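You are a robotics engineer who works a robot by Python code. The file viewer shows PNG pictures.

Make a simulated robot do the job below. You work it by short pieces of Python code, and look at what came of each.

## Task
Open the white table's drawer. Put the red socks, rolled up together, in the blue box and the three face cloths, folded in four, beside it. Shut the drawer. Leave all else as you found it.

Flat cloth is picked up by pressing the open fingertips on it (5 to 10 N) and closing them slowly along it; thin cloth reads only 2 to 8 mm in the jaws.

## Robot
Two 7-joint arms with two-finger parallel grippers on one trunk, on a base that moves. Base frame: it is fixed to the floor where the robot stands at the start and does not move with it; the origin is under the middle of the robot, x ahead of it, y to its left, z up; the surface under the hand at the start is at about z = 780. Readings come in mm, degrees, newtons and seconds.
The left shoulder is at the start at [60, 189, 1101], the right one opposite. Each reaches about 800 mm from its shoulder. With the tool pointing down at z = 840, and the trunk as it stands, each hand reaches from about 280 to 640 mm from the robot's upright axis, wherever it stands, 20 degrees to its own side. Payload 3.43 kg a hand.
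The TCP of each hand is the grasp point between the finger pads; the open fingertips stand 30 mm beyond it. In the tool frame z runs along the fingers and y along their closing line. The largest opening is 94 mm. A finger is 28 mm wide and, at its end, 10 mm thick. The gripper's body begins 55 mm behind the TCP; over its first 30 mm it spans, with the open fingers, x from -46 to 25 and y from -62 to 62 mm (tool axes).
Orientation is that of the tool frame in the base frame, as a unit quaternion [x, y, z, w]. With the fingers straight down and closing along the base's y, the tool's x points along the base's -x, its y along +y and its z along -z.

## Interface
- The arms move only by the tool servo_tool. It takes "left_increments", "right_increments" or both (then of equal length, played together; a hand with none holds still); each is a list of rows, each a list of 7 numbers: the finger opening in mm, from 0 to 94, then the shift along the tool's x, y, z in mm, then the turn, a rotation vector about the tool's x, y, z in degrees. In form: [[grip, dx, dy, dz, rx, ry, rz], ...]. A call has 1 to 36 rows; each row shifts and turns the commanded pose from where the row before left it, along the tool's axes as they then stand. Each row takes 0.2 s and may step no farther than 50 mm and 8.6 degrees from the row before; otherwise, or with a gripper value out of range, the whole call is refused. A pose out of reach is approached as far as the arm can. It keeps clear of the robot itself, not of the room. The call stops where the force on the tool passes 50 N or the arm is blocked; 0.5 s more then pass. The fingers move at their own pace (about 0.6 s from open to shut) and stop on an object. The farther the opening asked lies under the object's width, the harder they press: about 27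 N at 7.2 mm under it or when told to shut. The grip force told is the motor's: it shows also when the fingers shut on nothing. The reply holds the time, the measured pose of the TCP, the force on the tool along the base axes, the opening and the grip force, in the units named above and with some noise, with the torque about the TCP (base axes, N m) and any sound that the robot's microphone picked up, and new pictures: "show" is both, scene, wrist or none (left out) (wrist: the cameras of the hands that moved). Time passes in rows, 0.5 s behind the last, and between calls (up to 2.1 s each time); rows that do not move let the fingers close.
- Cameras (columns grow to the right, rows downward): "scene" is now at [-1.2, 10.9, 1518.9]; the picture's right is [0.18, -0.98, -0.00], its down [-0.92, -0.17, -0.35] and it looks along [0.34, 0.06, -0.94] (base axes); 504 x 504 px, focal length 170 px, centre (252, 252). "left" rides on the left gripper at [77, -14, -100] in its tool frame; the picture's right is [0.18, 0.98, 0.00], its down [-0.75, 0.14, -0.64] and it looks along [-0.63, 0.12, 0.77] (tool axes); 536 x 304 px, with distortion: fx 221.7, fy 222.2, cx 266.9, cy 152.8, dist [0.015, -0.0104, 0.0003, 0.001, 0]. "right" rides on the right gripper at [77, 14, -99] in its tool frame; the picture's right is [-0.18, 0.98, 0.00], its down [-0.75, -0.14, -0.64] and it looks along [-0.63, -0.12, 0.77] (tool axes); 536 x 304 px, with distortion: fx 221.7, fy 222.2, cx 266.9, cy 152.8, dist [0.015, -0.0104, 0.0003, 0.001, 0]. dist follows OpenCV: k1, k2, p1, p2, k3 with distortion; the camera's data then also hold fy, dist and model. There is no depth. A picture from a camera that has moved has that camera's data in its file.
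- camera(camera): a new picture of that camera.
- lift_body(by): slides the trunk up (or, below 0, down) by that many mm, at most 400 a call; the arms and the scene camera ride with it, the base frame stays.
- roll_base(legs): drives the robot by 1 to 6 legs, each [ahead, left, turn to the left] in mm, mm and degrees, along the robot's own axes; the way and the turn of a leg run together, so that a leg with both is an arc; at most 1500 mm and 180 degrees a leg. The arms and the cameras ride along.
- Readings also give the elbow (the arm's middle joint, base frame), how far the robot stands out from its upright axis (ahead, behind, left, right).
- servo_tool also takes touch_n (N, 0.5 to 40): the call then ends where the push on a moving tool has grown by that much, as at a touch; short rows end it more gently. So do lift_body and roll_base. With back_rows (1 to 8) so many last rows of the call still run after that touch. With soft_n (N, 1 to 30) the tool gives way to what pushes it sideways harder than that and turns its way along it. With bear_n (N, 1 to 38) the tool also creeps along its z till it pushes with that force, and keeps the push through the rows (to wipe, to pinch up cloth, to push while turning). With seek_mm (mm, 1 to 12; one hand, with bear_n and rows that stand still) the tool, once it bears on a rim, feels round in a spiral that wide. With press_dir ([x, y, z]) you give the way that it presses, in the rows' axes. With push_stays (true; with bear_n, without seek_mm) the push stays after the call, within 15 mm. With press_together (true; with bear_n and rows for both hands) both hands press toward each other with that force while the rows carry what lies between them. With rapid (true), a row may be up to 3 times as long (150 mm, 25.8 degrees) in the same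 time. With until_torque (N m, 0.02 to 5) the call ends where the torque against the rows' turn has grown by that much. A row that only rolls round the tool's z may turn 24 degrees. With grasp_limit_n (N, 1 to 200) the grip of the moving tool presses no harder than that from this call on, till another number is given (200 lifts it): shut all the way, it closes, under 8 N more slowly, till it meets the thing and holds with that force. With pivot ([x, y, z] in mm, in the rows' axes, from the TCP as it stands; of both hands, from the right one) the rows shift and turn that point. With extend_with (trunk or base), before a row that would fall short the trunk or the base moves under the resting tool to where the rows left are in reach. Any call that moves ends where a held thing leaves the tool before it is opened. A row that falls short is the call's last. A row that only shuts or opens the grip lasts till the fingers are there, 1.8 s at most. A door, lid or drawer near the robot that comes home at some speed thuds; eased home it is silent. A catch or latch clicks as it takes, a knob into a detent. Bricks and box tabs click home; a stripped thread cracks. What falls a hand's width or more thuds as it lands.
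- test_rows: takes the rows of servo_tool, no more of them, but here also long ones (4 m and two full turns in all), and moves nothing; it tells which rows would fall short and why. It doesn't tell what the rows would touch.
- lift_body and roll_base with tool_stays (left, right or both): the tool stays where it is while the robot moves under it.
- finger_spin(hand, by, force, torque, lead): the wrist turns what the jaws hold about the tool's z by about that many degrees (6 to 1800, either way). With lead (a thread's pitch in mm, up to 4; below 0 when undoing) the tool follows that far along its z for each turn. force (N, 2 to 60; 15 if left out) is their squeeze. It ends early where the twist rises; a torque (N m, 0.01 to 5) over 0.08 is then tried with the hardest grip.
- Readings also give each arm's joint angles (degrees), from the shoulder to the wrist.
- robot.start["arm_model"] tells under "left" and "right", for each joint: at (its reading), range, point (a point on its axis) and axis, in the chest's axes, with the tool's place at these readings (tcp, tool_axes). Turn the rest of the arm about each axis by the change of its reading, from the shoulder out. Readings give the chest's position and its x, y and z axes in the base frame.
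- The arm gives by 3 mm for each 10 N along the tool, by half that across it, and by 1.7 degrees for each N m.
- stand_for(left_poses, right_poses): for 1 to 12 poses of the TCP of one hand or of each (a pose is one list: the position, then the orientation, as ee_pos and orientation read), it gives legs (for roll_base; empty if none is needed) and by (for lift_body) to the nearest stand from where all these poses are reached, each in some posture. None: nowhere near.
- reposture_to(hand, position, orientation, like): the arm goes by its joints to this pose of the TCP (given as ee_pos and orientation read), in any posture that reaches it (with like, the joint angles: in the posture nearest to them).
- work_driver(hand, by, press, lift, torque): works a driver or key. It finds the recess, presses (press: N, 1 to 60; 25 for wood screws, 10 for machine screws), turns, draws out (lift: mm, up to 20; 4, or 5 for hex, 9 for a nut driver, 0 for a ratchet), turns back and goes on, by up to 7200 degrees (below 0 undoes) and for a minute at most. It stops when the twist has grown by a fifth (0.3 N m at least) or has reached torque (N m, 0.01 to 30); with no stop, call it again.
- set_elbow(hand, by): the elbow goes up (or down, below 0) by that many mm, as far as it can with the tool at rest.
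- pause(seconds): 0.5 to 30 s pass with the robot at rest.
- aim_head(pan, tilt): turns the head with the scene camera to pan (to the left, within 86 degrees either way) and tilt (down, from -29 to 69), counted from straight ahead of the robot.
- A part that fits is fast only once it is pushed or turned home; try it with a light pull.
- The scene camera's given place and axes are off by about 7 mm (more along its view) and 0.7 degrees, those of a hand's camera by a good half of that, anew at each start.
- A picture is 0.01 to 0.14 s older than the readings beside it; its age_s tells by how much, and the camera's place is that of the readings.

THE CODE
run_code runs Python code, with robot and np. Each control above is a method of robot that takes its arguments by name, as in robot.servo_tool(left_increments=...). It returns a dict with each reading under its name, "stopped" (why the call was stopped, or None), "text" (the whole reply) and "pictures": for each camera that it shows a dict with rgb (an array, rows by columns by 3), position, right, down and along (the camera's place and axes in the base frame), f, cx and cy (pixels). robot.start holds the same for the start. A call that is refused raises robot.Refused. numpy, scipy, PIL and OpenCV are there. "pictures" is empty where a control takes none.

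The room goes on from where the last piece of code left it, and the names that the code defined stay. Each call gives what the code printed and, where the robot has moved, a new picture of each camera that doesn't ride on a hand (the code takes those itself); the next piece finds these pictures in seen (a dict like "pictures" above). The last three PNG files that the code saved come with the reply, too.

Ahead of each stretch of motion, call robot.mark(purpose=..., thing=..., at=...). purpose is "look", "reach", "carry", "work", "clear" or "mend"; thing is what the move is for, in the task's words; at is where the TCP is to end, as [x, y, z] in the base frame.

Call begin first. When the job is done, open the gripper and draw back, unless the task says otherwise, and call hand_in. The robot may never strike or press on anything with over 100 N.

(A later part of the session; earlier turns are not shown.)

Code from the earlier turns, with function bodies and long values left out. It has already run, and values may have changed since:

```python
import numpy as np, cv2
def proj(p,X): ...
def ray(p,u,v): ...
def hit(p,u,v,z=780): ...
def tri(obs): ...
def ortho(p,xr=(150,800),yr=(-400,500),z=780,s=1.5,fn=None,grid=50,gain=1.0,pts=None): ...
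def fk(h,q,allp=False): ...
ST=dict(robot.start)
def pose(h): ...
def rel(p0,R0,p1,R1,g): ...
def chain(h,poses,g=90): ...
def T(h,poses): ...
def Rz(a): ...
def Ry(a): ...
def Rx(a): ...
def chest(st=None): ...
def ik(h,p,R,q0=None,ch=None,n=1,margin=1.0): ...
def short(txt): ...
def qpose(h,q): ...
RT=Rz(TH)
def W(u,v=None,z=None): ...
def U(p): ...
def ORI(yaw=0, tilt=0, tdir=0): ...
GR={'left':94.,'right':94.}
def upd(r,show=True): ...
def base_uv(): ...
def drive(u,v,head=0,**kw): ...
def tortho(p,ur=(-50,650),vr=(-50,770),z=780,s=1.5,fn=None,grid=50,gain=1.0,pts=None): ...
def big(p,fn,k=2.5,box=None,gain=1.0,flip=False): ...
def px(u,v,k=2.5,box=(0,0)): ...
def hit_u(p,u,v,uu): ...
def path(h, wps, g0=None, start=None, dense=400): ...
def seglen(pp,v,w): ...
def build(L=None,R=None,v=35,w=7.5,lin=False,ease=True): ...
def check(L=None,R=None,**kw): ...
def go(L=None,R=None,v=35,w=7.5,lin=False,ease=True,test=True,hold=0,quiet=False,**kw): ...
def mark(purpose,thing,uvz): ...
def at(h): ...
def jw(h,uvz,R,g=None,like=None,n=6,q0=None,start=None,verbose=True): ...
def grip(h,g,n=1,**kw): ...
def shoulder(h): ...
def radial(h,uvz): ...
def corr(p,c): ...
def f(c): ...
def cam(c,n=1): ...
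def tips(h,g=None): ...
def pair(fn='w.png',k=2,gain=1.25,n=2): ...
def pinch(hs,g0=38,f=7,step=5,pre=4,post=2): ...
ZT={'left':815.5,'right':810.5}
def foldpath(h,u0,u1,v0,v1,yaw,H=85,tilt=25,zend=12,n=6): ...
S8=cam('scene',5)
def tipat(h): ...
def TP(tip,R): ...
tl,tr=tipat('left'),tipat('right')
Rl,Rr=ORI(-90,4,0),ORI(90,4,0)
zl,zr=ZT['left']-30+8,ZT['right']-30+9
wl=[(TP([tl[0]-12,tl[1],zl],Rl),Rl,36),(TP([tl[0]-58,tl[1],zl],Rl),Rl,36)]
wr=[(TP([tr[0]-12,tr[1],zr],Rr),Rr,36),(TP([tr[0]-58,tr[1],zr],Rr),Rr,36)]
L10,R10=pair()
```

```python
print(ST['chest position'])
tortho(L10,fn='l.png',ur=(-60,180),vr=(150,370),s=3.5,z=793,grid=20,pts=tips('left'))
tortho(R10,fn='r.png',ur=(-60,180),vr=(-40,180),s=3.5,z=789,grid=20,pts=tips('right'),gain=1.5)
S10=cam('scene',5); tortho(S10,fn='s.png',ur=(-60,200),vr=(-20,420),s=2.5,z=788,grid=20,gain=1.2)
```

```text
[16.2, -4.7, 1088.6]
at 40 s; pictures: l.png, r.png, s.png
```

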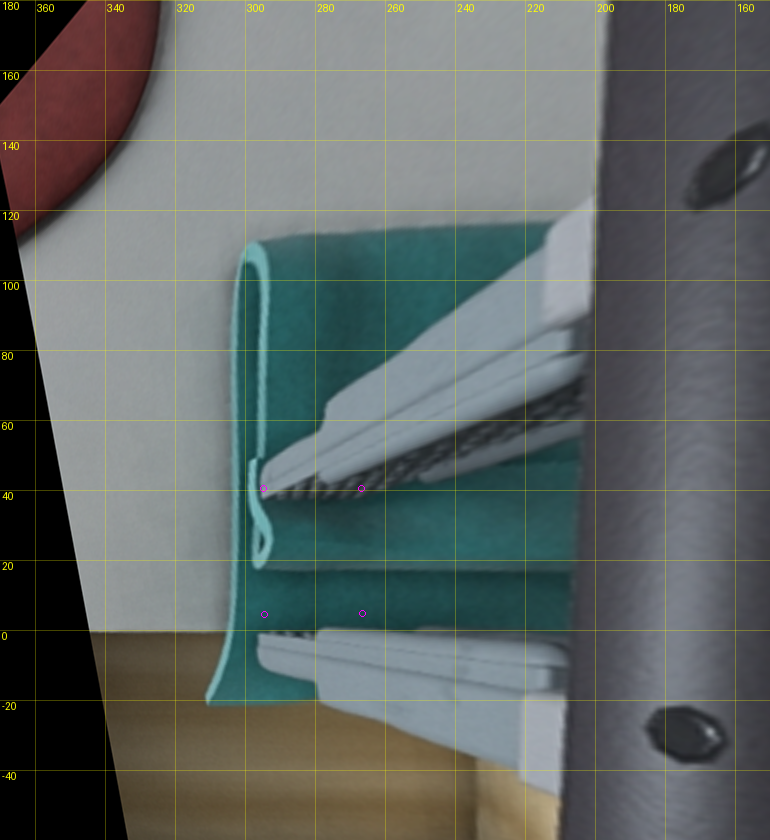

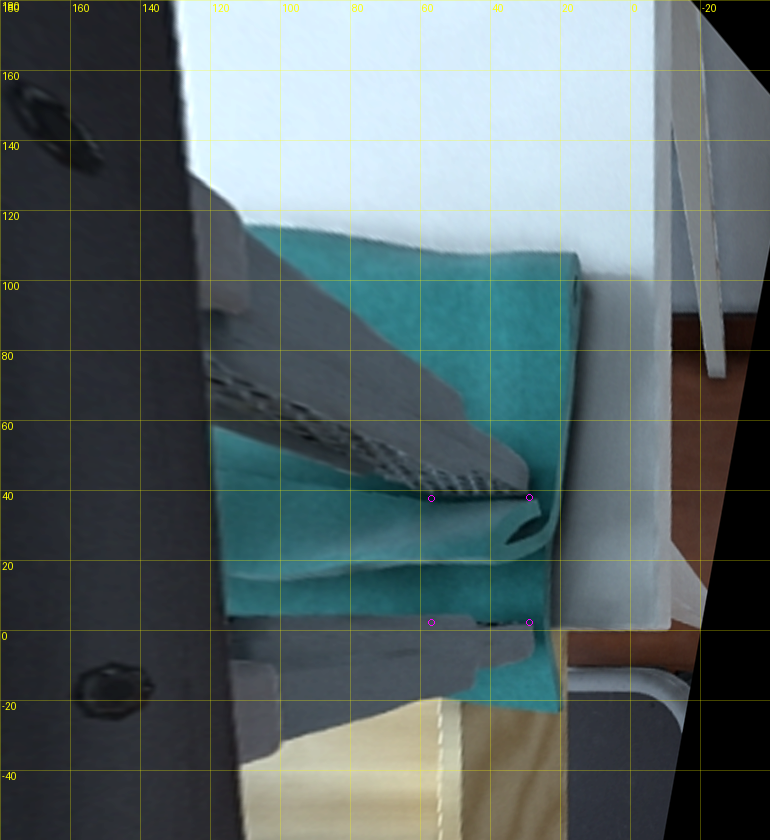

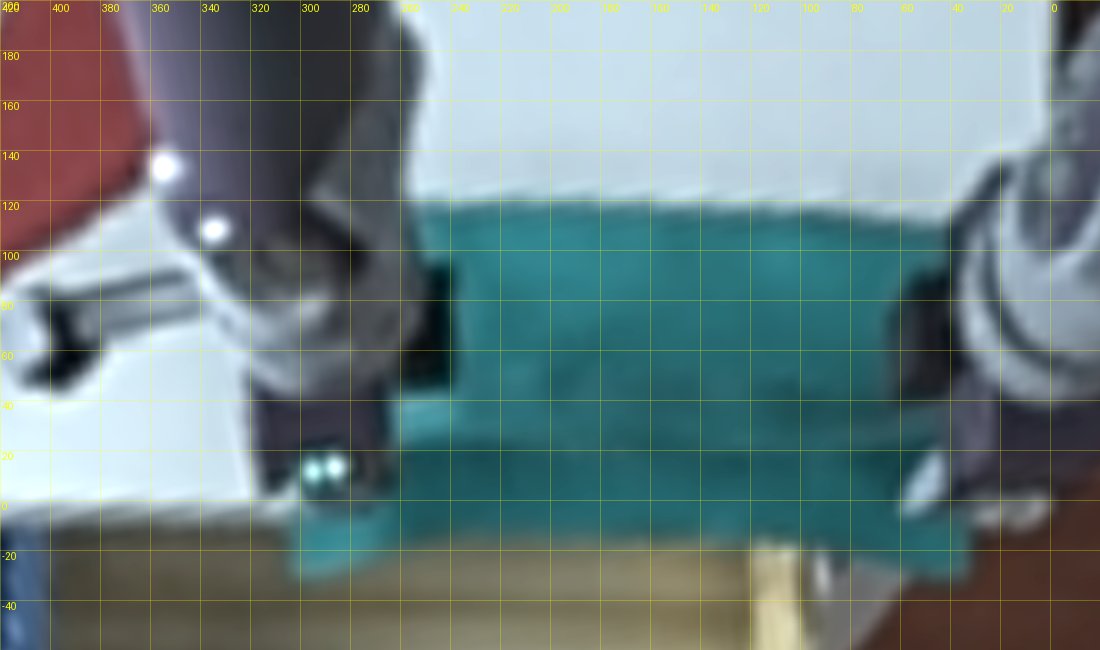

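```python
tl,tr=tipat('left'),tipat('right')
Rl,Rr=ORI(-90,2,180),ORI(90,2,180)
zl,zr=ZT['left']-30,ZT['right']-30
wl=[(TP([tl[0]+2,tl[1],zl+26],Rl),Rl,30),(TP([62,252,zl+28],Rl),Rl,8),(TP([70,248,zl+9],Rl),Rl,6)]
wr=[(TP([tr[0]+2,tr[1],zr+28],Rr),Rr,30),(TP([62,74,zr+30],Rr),Rr,8),(TP([69,78,zr+9],Rr),Rr,6)]
mark('mend',"teal face cloth",wl[-1][0])
go(L=wl,R=wr,v=18,w=4)
L11,R11=pair()
```

```text
t 43.3 stopped: None
  left uvz [ 70.6 247.8 823.9] zdir [-0.03  0.   -1.  ] open 6.5 gf 0.0 F [ 0.1 -0.1  0.1] q [-32, 50, -8, 128, 4, 12, -62]
  right uvz [ 69.5  77.  819.5] zdir [-0.03 -0.   -1.  ] open 5.8 gf 0.0 F [0.1 0.1 0.4] q [-6, 12, 53, 101, 0, 15, -84]
   {"left joints allow a turn about the tool's z of": [110.0, -230.0], "right joints allow a turn about the tool's z of": [250.0, -80.0]}
at 43 s; pictures: scene, w.png
```

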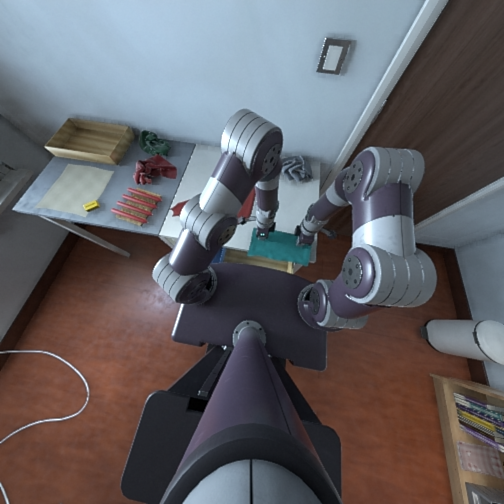

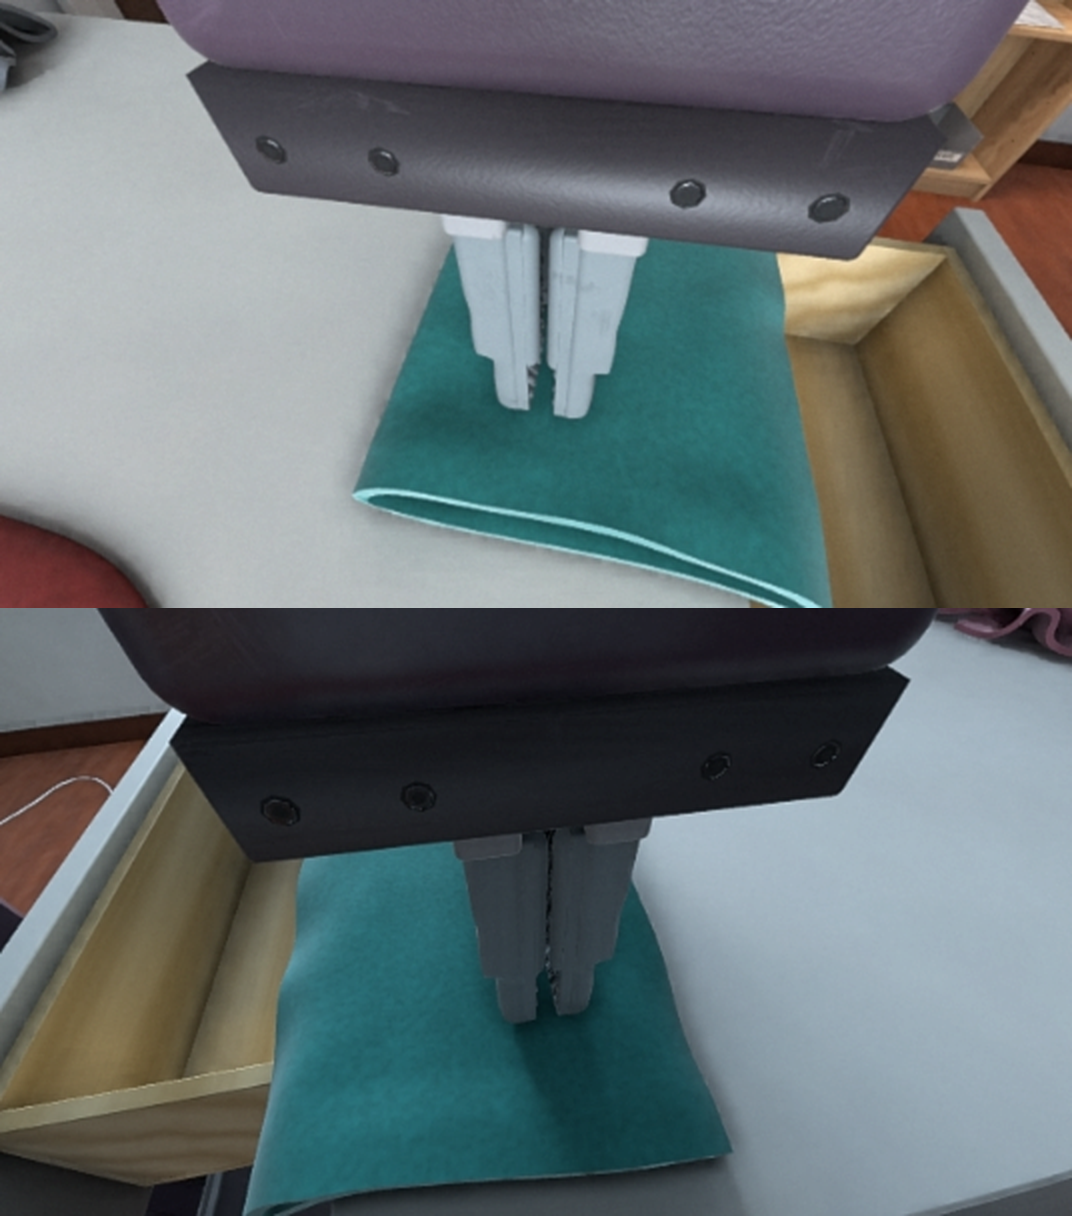

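```python
def bear(moves,f,pre=3,n=5,g=None,post=0):
    # moves: {hand: shift in table frame}; pressed slide
    rows={}
    for h,d in moves.items():
        p,R=pose(h); s=R.inv().apply(RT.apply(np.array(d,float)))/n
        g0=GR[h]; g1=g0 if g is None else g
        rows[h+'_increments']=[[g0,0,0,0,0,0,0]]*pre+[[float(g0+(g1-g0)*(i+1)/n)]+[float(c) for c in s]+[0,0,0] for i in range(n)]+[[g1,0,0,0,0,0,0]]*post
        GR[h]=g1
    return upd(robot.servo_tool(**rows,bear_n=f))
mark('mend',"teal face cloth",at('left')+[60,0,-6])
bear({'left':[60,0,0],'right':[62,0,0]},2.5,pre=3,n=5)
L12,R12=pair()
S12=cam('scene',5); tortho(S12,fn='s.png',ur=(-60,260),vr=(-20,420),s=2.5,z=788,grid=20,gain=1.2)
```

```text
t 45.3 stopped: None
  left uvz [130.4 247.9 819.8] zdir [-0.03  0.   -1.  ] open 6.5 gf 0.1 F [-0.8 -0.   2.3] q [-27, 56, -11, 116, 2, 21, -65]
  right uvz [131.3  76.9 815.2] zdir [-0.04 -0.   -1.  ] open 5.4 gf 0.1 F [-1.  -0.1  2.5] q [-5, 22, 47, 89, 0, 23, -85]
   {"left joints allow a turn about the tool's z of": [100.0, -240.0], "right joints allow a turn about the tool's z of": [250.0, -80.0]}
at 45 s; pictures: scene, w.png, s.png
```

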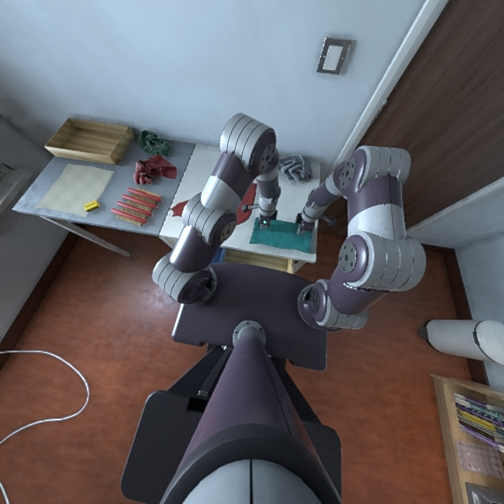

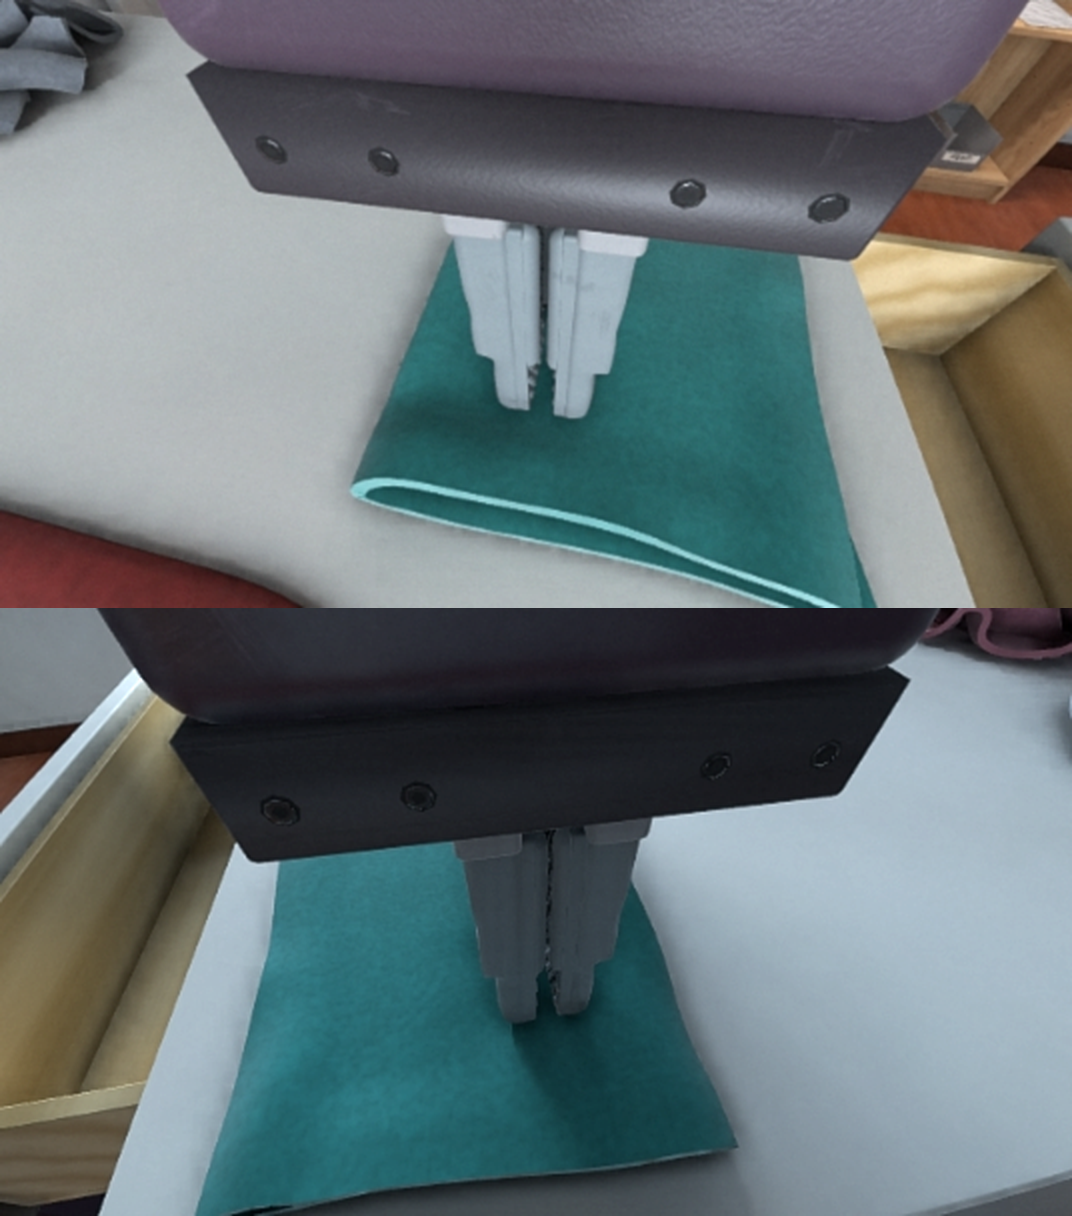

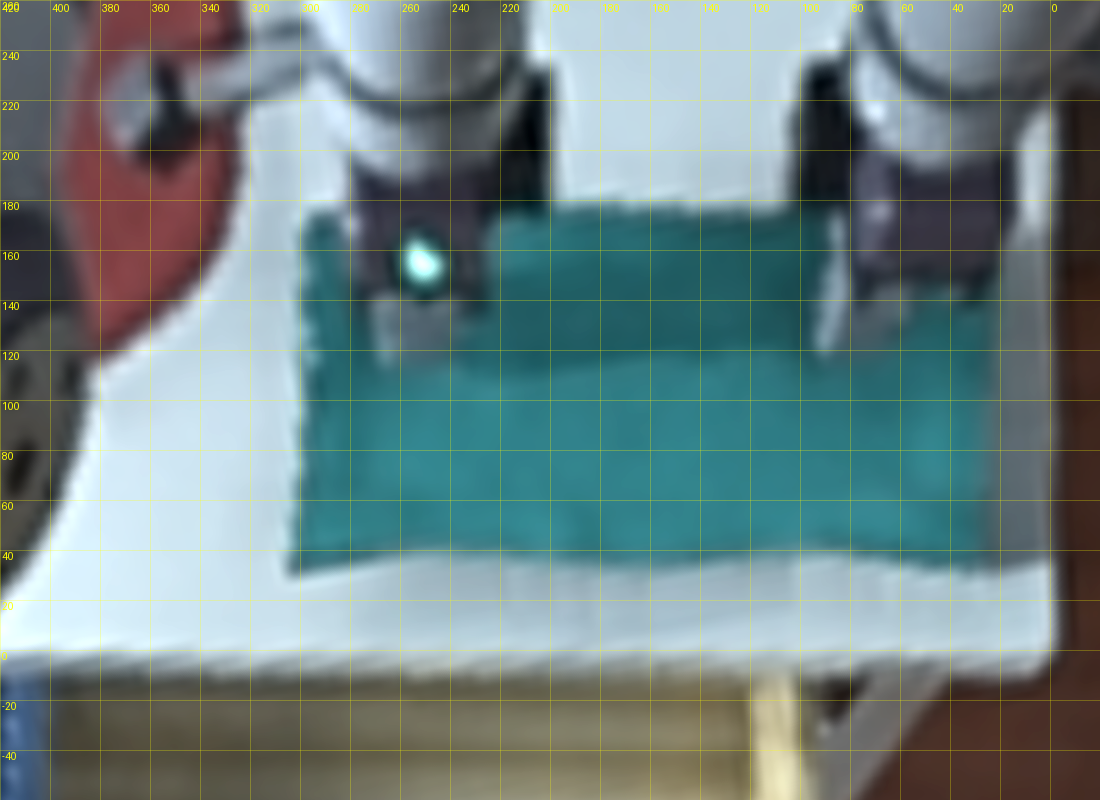

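```python
b=base_uv(); dB=np.array([-274-b[0],560-b[1],0])
toe2=np.array([150,681.]); cuff2=np.array([404,528.]); OFF=np.array([-71.5,-161.5])
RLs=ORI(-57.5); RRs=ORI(0,19,0)
tl=np.r_[toe2,850]-dB; tr=np.r_[cuff2,835]-dB
wl=[(at('left')+[0,5,35],None,14),(TP(tl,RLs),RLs,42)]
wr=[(at('right')+[10,0,35],None,14),((290,150,880),ORI(35,4,15),35),(TP(tr,RRs),RRs,42)]
q=ST['right_joint angles']
for z in (835,781):
    print(ik('right',W(TP(np.r_[cuff2,z]-dB,RRs)),RRs,q0=[10,70,10,50,0,30,0]))
check(L=wl,R=wr+[(TP(np.r_[cuff2,781]-dB,RRs),RRs,42)])
```

```text
(np.float64(0.00020006666397830153), array([-16.42769028,  70.19206752,   4.10443902,  43.93112688,
        -7.6883453 ,  43.73727927,  21.09293973]))
(np.float64(0.00024559477525776805), array([-16.42356131,  77.6618438 ,   3.87058833,  39.79041994,
        -8.15694235,  40.67107537,  21.72252703]))
17 rows: every row is in reach
at 45 s; pictures: scene
```

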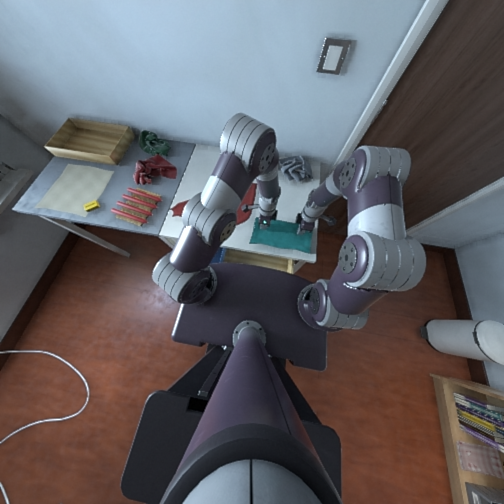

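```python
RRs=ORI(0,15,0)
tl=np.r_[toe2,835]-dB; tr=np.r_[cuff2-[6,0],825]-dB
wl=[(at('left')+[0,5,35],None,14),(TP(tl,RLs),RLs,42)]
wr=[(at('right')+[10,0,35],None,14),((290,150,870),ORI(35,4,15),35),(TP(tr,RRs),RRs,42)]
mark('reach',"red socks",TP(np.r_[toe2,835],RLs))
go(L=wl,R=wr,v=40)
drive(-274,560,0)
L13,R13=pair()
tortho(L13,fn='l.png',ur=(40,300),vr=(520,800),s=3,z=789,grid=20,pts=tips('left'))
tortho(R13,fn='r.png',ur=(280,540),vr=(380,660),s=3,z=785,grid=20,pts=tips('right'),gain=1.3)
```

```text
t 49.3 stopped: None
  left uvz [154.6 358.  863.3] zdir [-0. -0. -1.] open 40.5 gf 0.1 F [ 0.  -0.1  0.1] q [-10, 46, -9, 121, 0, 22, -47]
  right uvz [394.1 205.3 855.6] zdir [ 0.26  0.   -0.96] open 41.8 gf 0.1 F [ 0.1 -0.1 -0.1] q [-16, 70, 11, 33, -5, 51, 19]
   {"left joints allow a turn about the tool's z of": [120.0, -220.0], "right joints allow a turn about the tool's z of": [150.0, -190.0]}
t 51.9 stopped: None
  left uvz [149.9 689.9 863.4] zdir [-0. -0. -1.] open 40.5 gf 0.0 F [0.3 0.4 0.3] q [-10, 46, -9, 121, 0, 22, -48]
  right uvz [389.8 537.4 855.5] zdir [ 0.26  0.   -0.96] open 41.8 gf 0.0 F [ 0.1 -0.2  0.1] q [-16, 70, 11, 33, -5, 51, 19]
base [-273.7  561.2    0. ] stands [700.0, 250.0, 270.0, 270.0] chest z 1090.8
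at 52 s; pictures: scene, w.png, l.png, r.png
```

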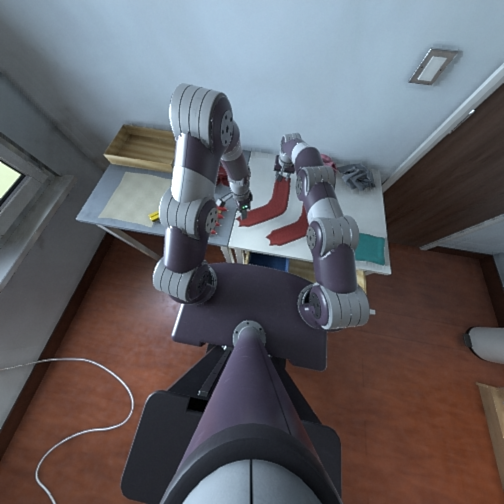

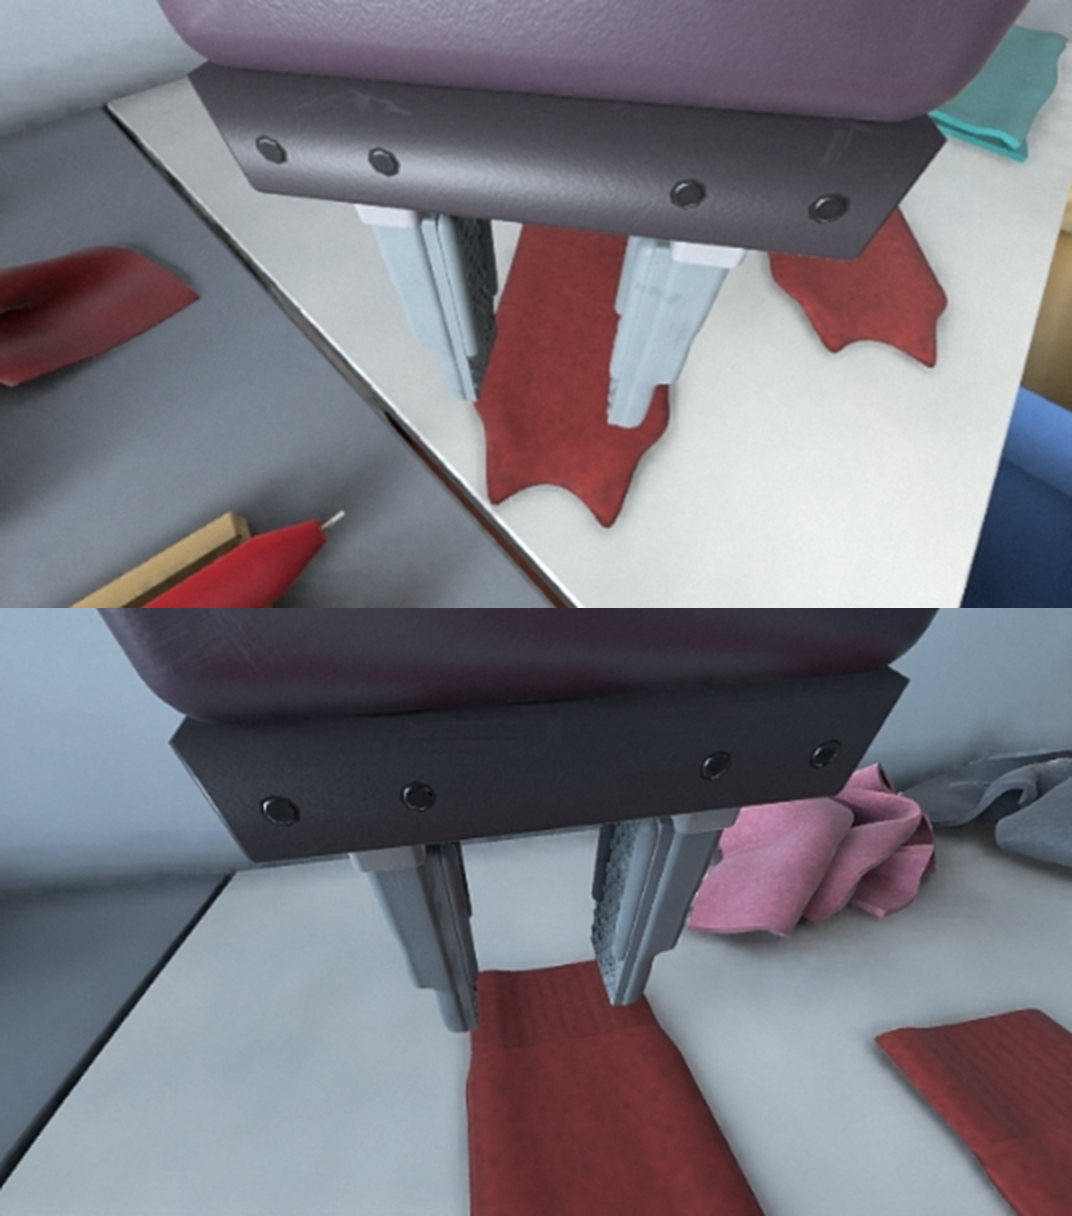

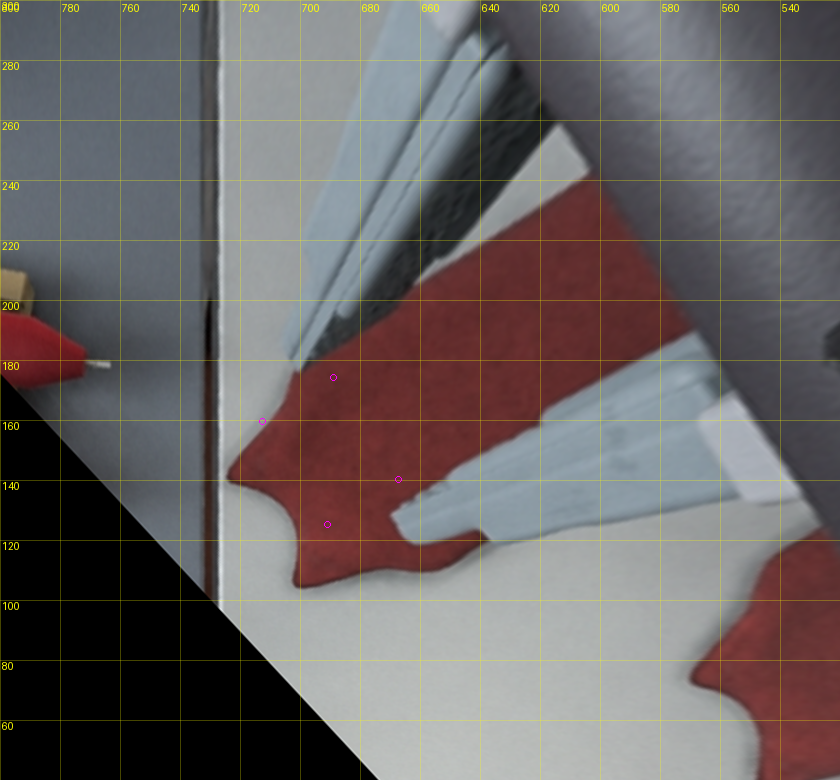

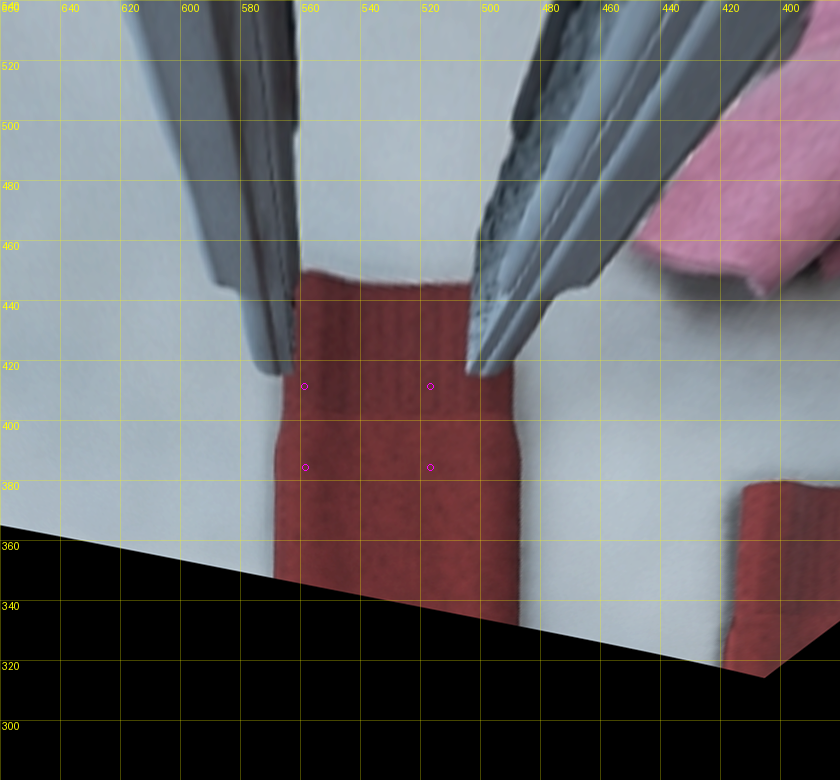

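```python
tl=np.array([146,674,793.]); tr=np.array([402,528,791.])
mark('reach',"red socks",TP(tl,RLs))
go(L=[(TP(tl,RLs),RLs,42)],R=[(TP(tr,RRs),RRs,42)],v=15)
mark('work',"red socks",TP(tl-[0,0,6],RLs))
pinch(['left','right'],g0=42,step=6,pre=4,post=1)
print(tipat('left'),tipat('right'))
L14,R14=pair()
```

```text
t 53.2 stopped: None
  left uvz [146.1 672.8 823.2] zdir [-0. -0. -1.] open 40.5 gf 0.0 F [0.2 0.1 0.4] q [-13, 53, -7, 119, 0, 16, -45]
  right uvz [394.5 527.1 819.7] zdir [ 0.26 -0.   -0.97] open 41.8 gf 0.2 F [ 0.3 -0.1 -0.2] q [-15, 79, 5, 32, -5, 49, 18]
   {"left joints allow a turn about the tool's z of": [130.0, -220.0], "right joints allow a turn about the tool's z of": [150.0, -190.0]}
t 60.7 stopped: None
  left uvz [146.5 673.2 813.9] zdir [-0. -0. -1.] open 3.4 gf 26.8 F [0.4 0.6 4.8] q [-13, 54, -6, 118, 0, 14, -45]
  right uvz [398.  527.8 810.8] zdir [ 0.26 -0.   -0.96] open 6.5 gf 4.6 F [-0.4 -0.5  7.7] q [-15, 84, 2, 28, -5, 51, 18]
   {"left joints allow a turn about the tool's z of": [130.0, -220.0], "right joints allow a turn about the tool's z of": [150.0, -190.0]}
[146.43534773 673.12760453 783.90006002] [405.97894689 527.75364881 781.86923047]
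at 61 s; pictures: scene, w.png
```

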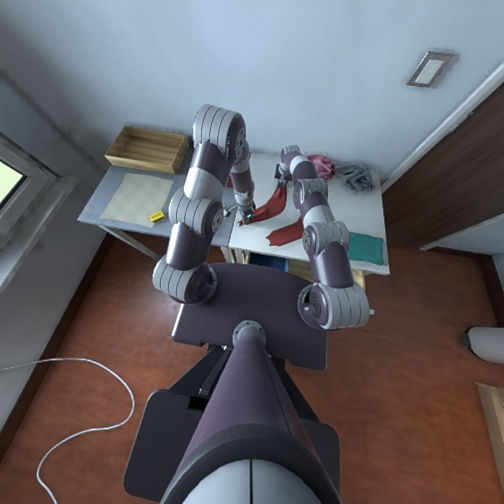

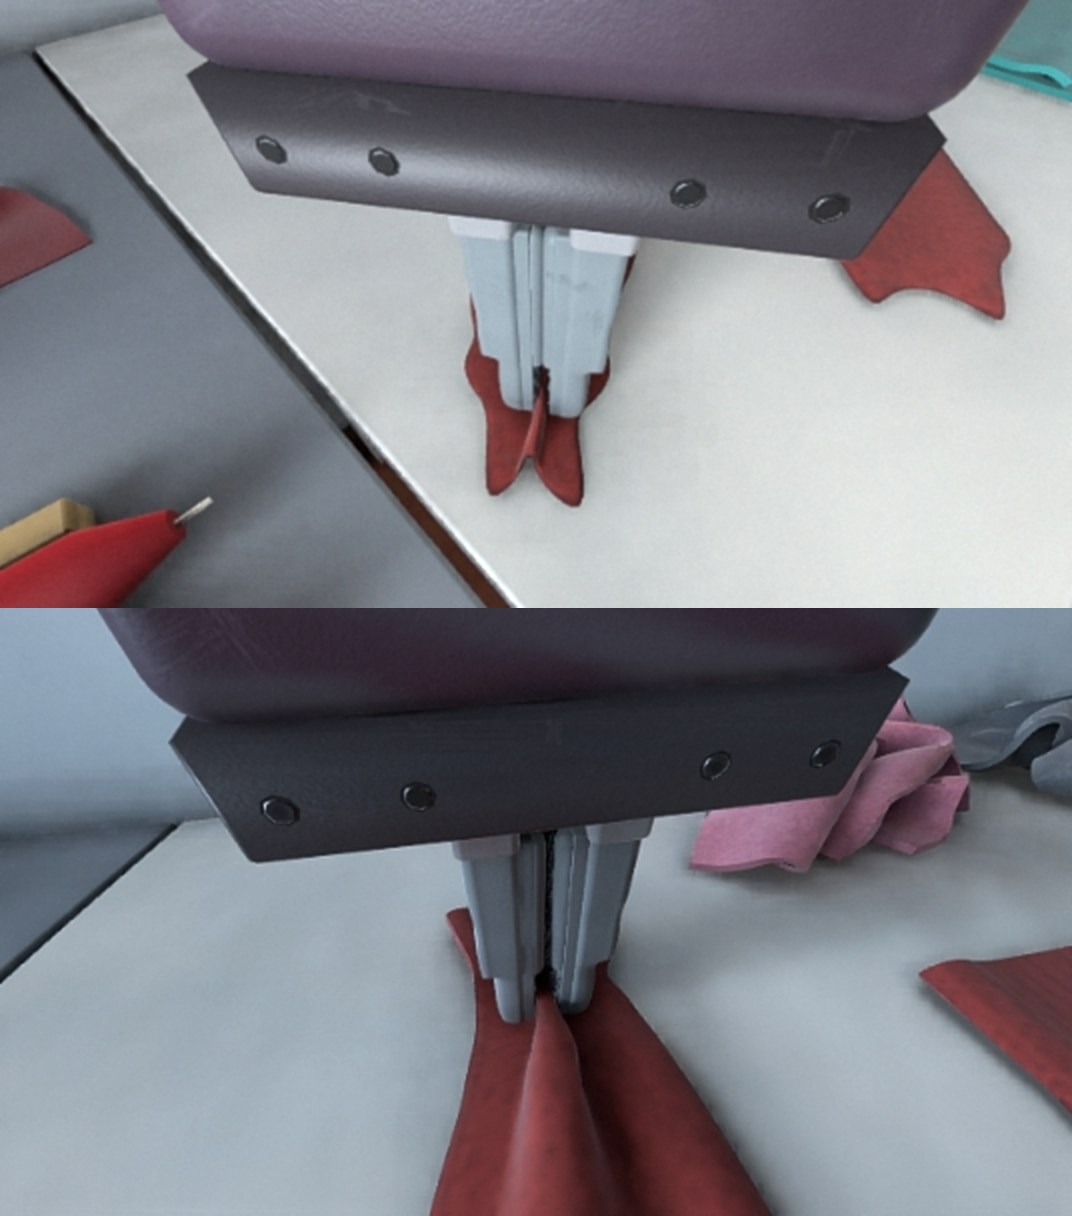

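```python
grip('right',0)
aL,aR=tipat('left'),tipat('right'); nH=np.array([-0.49,-0.87,0]); off=np.r_[OFF,0]
ch=(aR-aL); ch[2]=0; ch/=np.linalg.norm(ch)
def both(ds,slack=2): 
    return [(TP(aL+d+ch*slack,RLs),RLs,0) for d in ds],[(TP(aR+d-ch*slack,RRs),RRs,0) for d in ds]
ds=[np.array([0,0,50.])+nH*6,np.array([0,0,115.])+nH*50,off+nH*30+[0,0,135]]
wl,wr=both(ds)
mark('carry',"red socks",wl[-1][0])
go(L=wl,R=wr,v=25)
L15,R15=pair()
S15=cam('scene',5); big(S15,'s.png',7,(210,150,360,280),gain=1.2)
```

```text
t 61.0 stopped: None
  left uvz [146.5 673.2 813.9] zdir [-0. -0. -1.] open 3.4 gf 26.6 F [0.3 0.8 5.5] q [-13, 54, -6, 118, 0, 14, -45]
  right uvz [398.  527.8 810.8] zdir [ 0.26 -0.   -0.96] open 6.5 gf 4.2 F [-0.  -0.5  7. ] q [-15, 84, 2, 28, -5, 51, 18]
   {"right joints allow a turn about the tool's z of": [150.0, -190.0]}
t 64.8 stopped: None
  left uvz [ 62.1 484.5 945.4] zdir [ 0.  0. -1.] open 3.4 gf 26.6 F [0.2 0.  0.2] q [-44, 37, -10, 117, 0, 36, -13]
  right uvz [311.  340.1 941.3] zdir [ 0.25  0.   -0.97] open 3.4 gf 27.0 F [0.1 0.  0. ] q [4, 35, 22, 72, 2, 36, -6]
   {"left joints allow a turn about the tool's z of": [160.0, -180.0], "right joints allow a turn about the tool's z of": [170.0, -160.0]}
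at 65 s; pictures: scene, w.png, s.png
```

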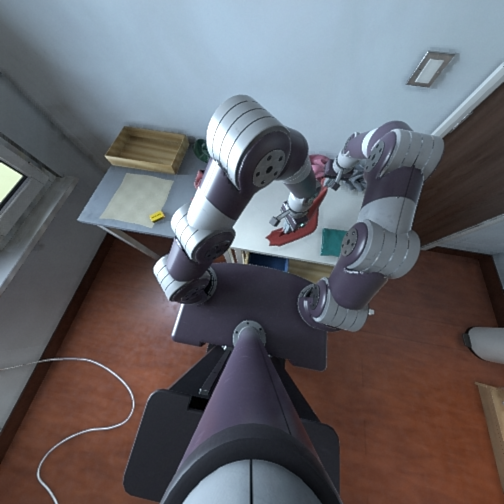

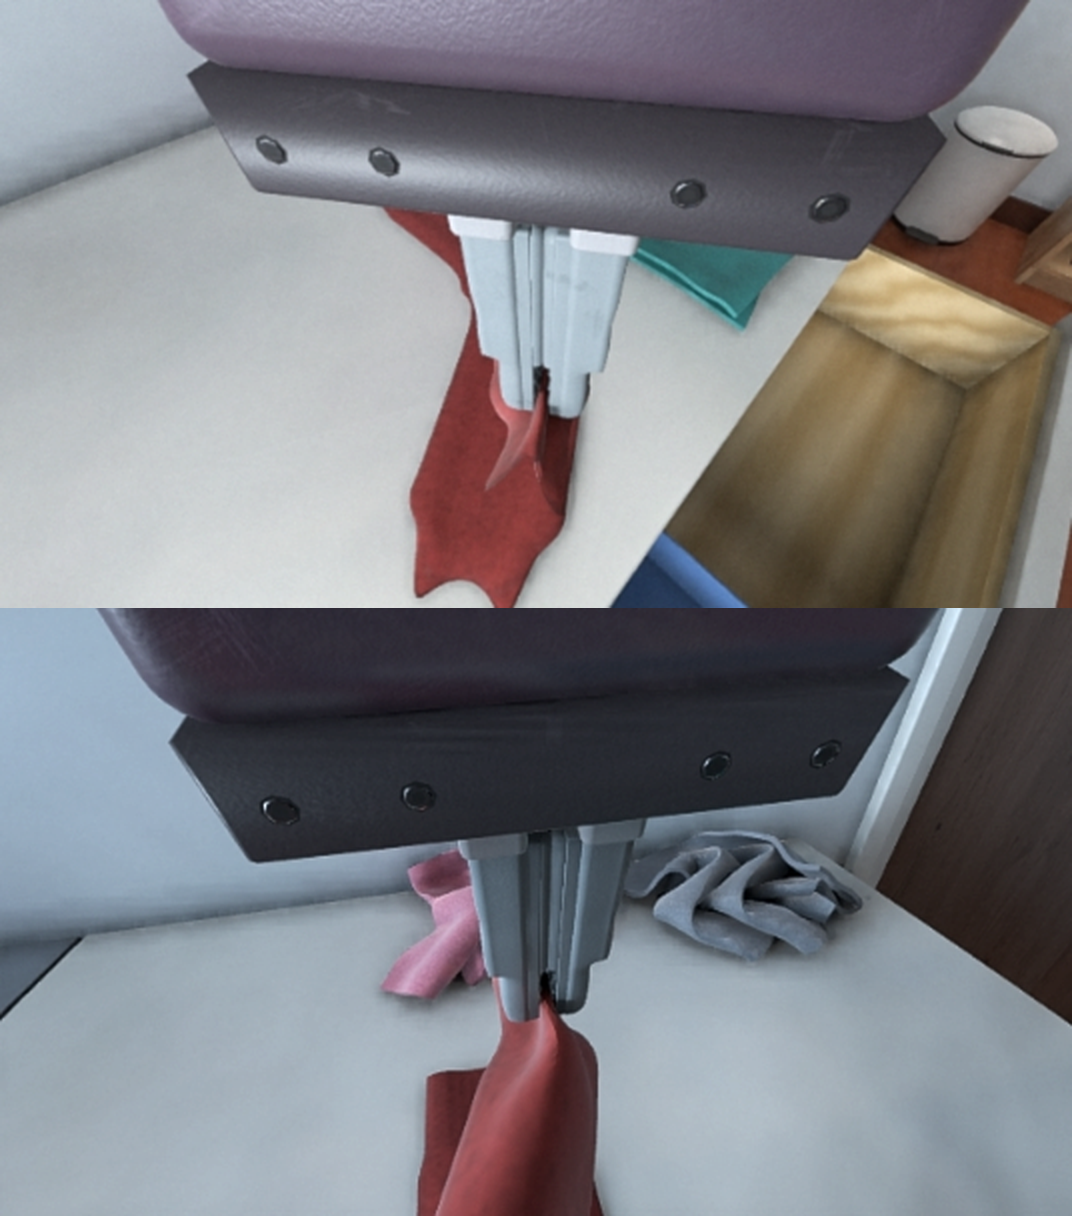

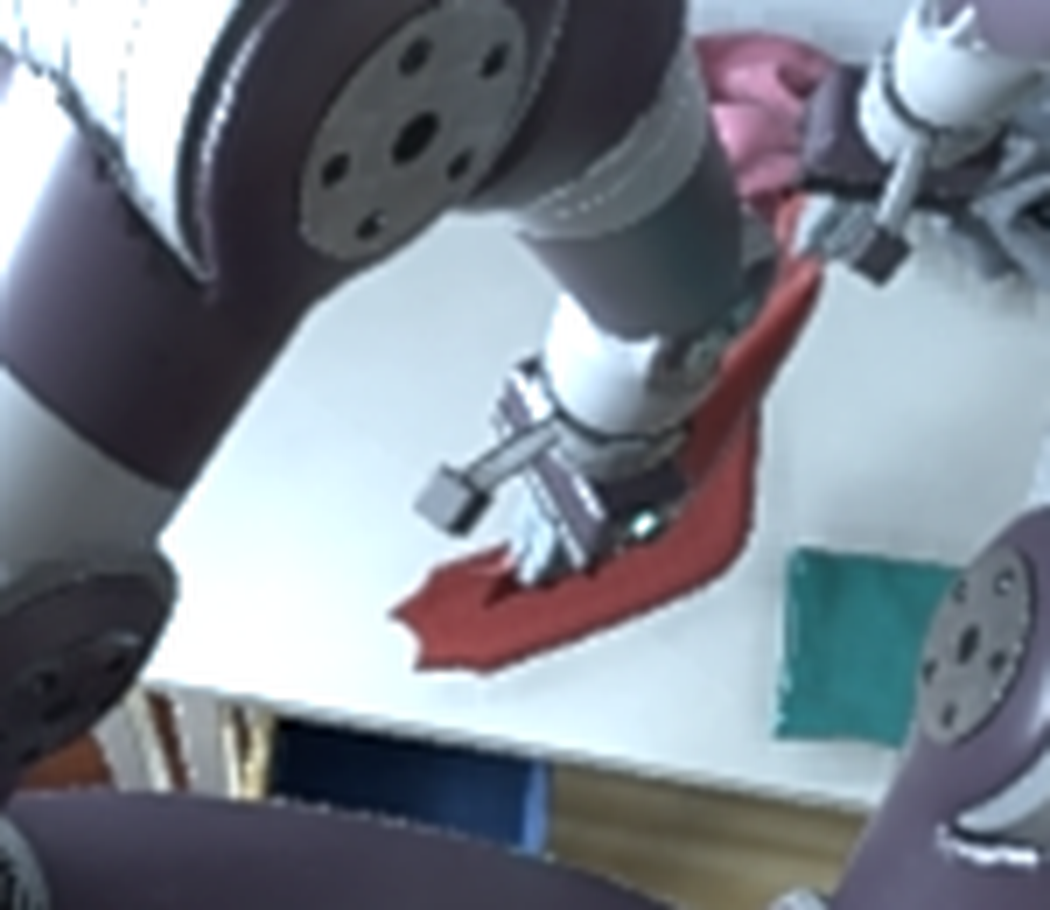

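```python
ds=[off+nH*100+[0,0,128],off+nH*103+[0,0,104],off+nH*70+[0,0,70],off+nH*35+[0,0,37],off+nH*8+[0,0,15]]
wl,wr=both(ds,1)
mark('carry',"red socks",wl[-1][0])
go(L=wl,R=wr,v=18)
L16,R16=pair()
S16=cam('scene',5); tortho(S16,fn='s.png',ur=(-20,460),vr=(250,700),s=2,z=786,grid=20,gain=1.2)
```

```text
t 68.2 stopped: None
  left uvz [ 71.9 504.6 829.7] zdir [ 0.  0. -1.] open 3.4 gf 27.0 F [0.4 0.1 0.1] q [-41, 50, -2, 114, 0, 18, -16]
  right uvz [322.2 360.4 825.4] zdir [ 0.26  0.   -0.97] open 3.4 gf 26.7 F [-0.1 -0.2  0.2] q [2, 49, 25, 65, 1, 25, -3]
   {"left joints allow a turn about the tool's z of": [150.0, -190.0], "right joints allow a turn about the tool's z of": [170.0, -170.0]}
at 68 s; pictures: scene, w.png, s.png
```

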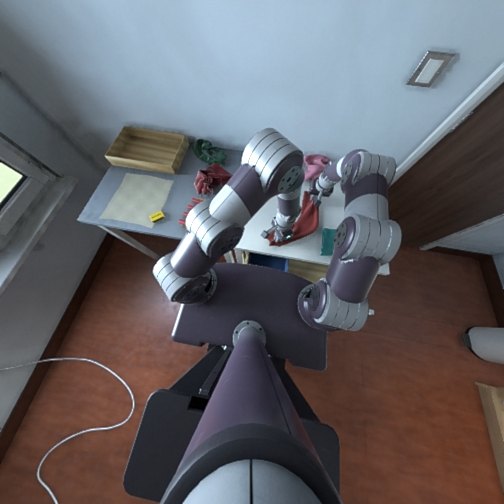

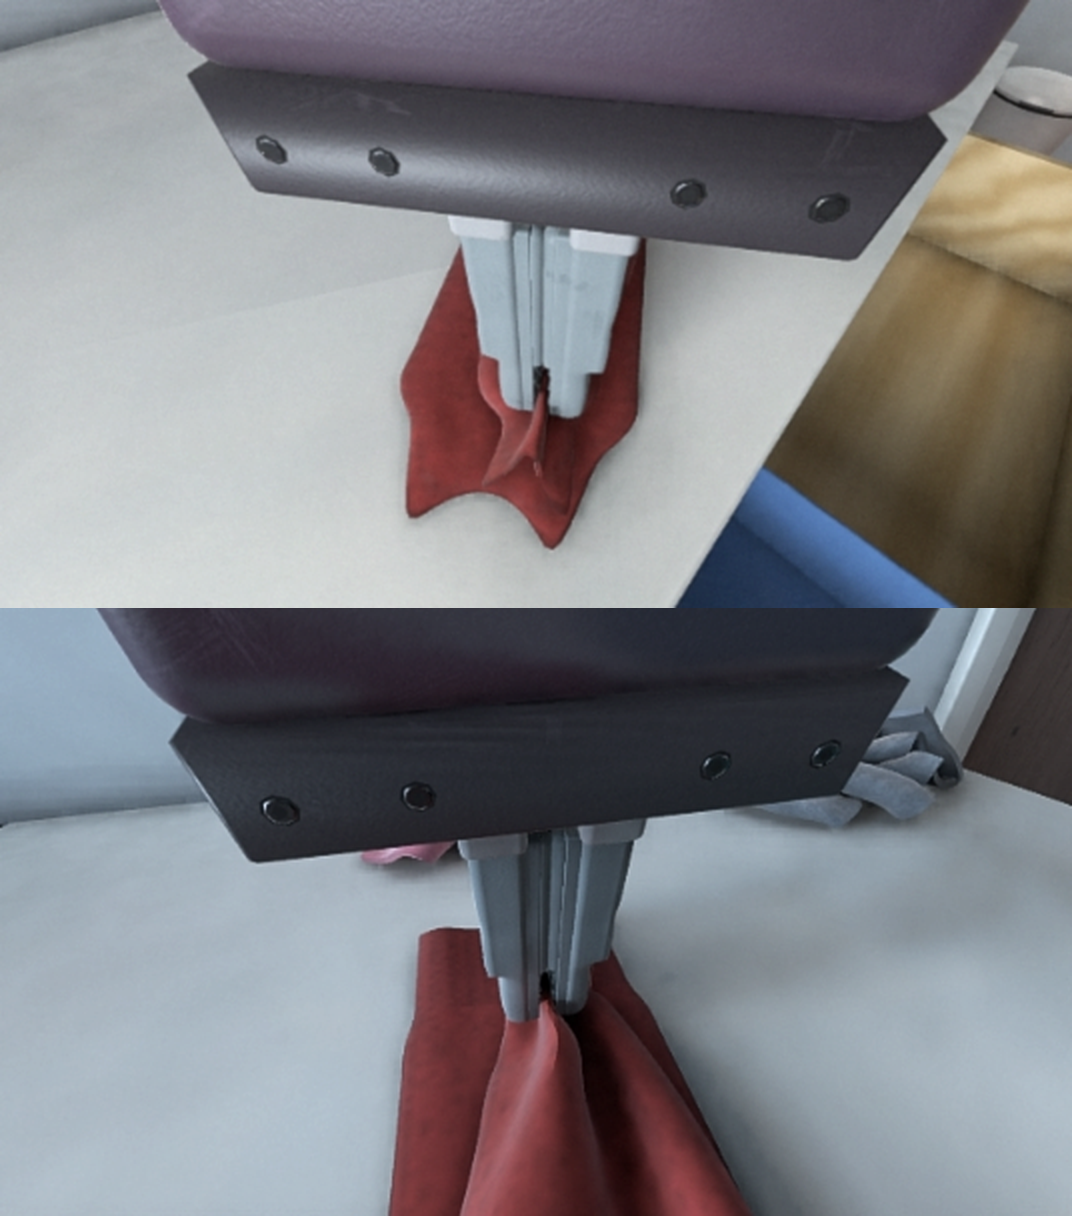

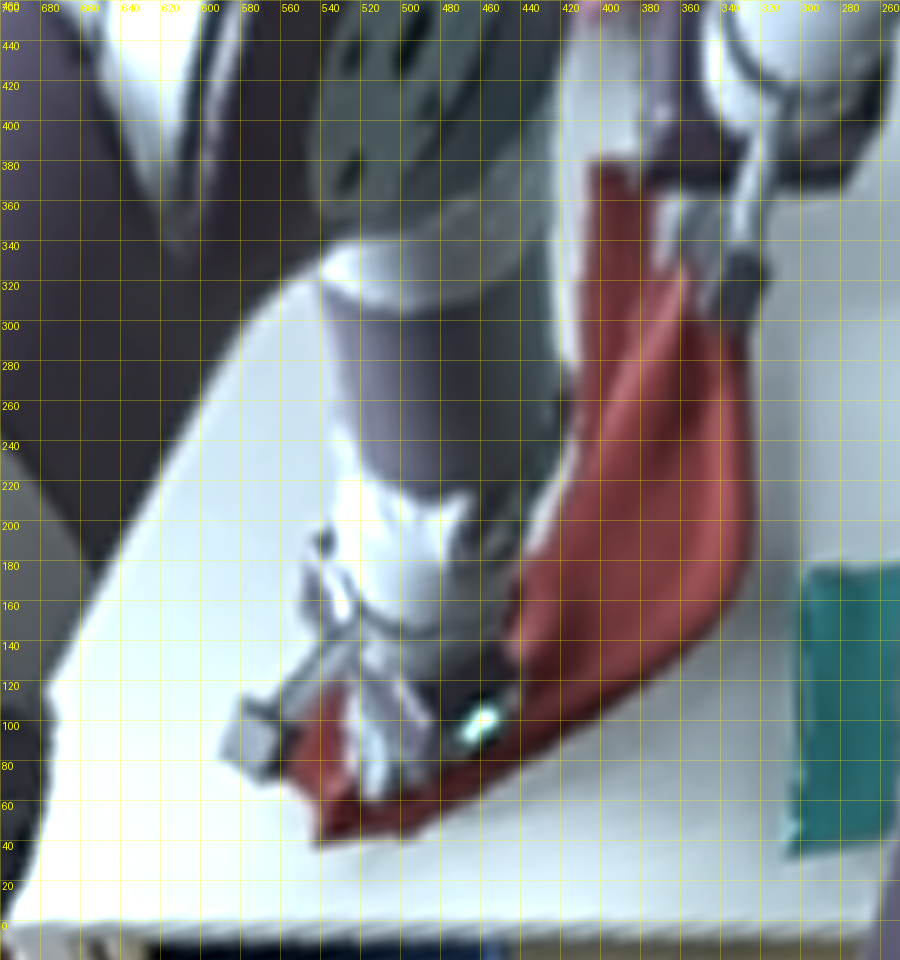

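```python
tortho(L16,fn='l.png',ur=(-10,190),vr=(420,620),s=4,z=786,grid=20,pts=tips('left'))
tortho(R16,fn='r.png',ur=(240,440),vr=(270,470),s=4,z=784,grid=20,pts=tips('right'),gain=1.3)
```

```text
at 68 s; pictures: l.png, r.png
```

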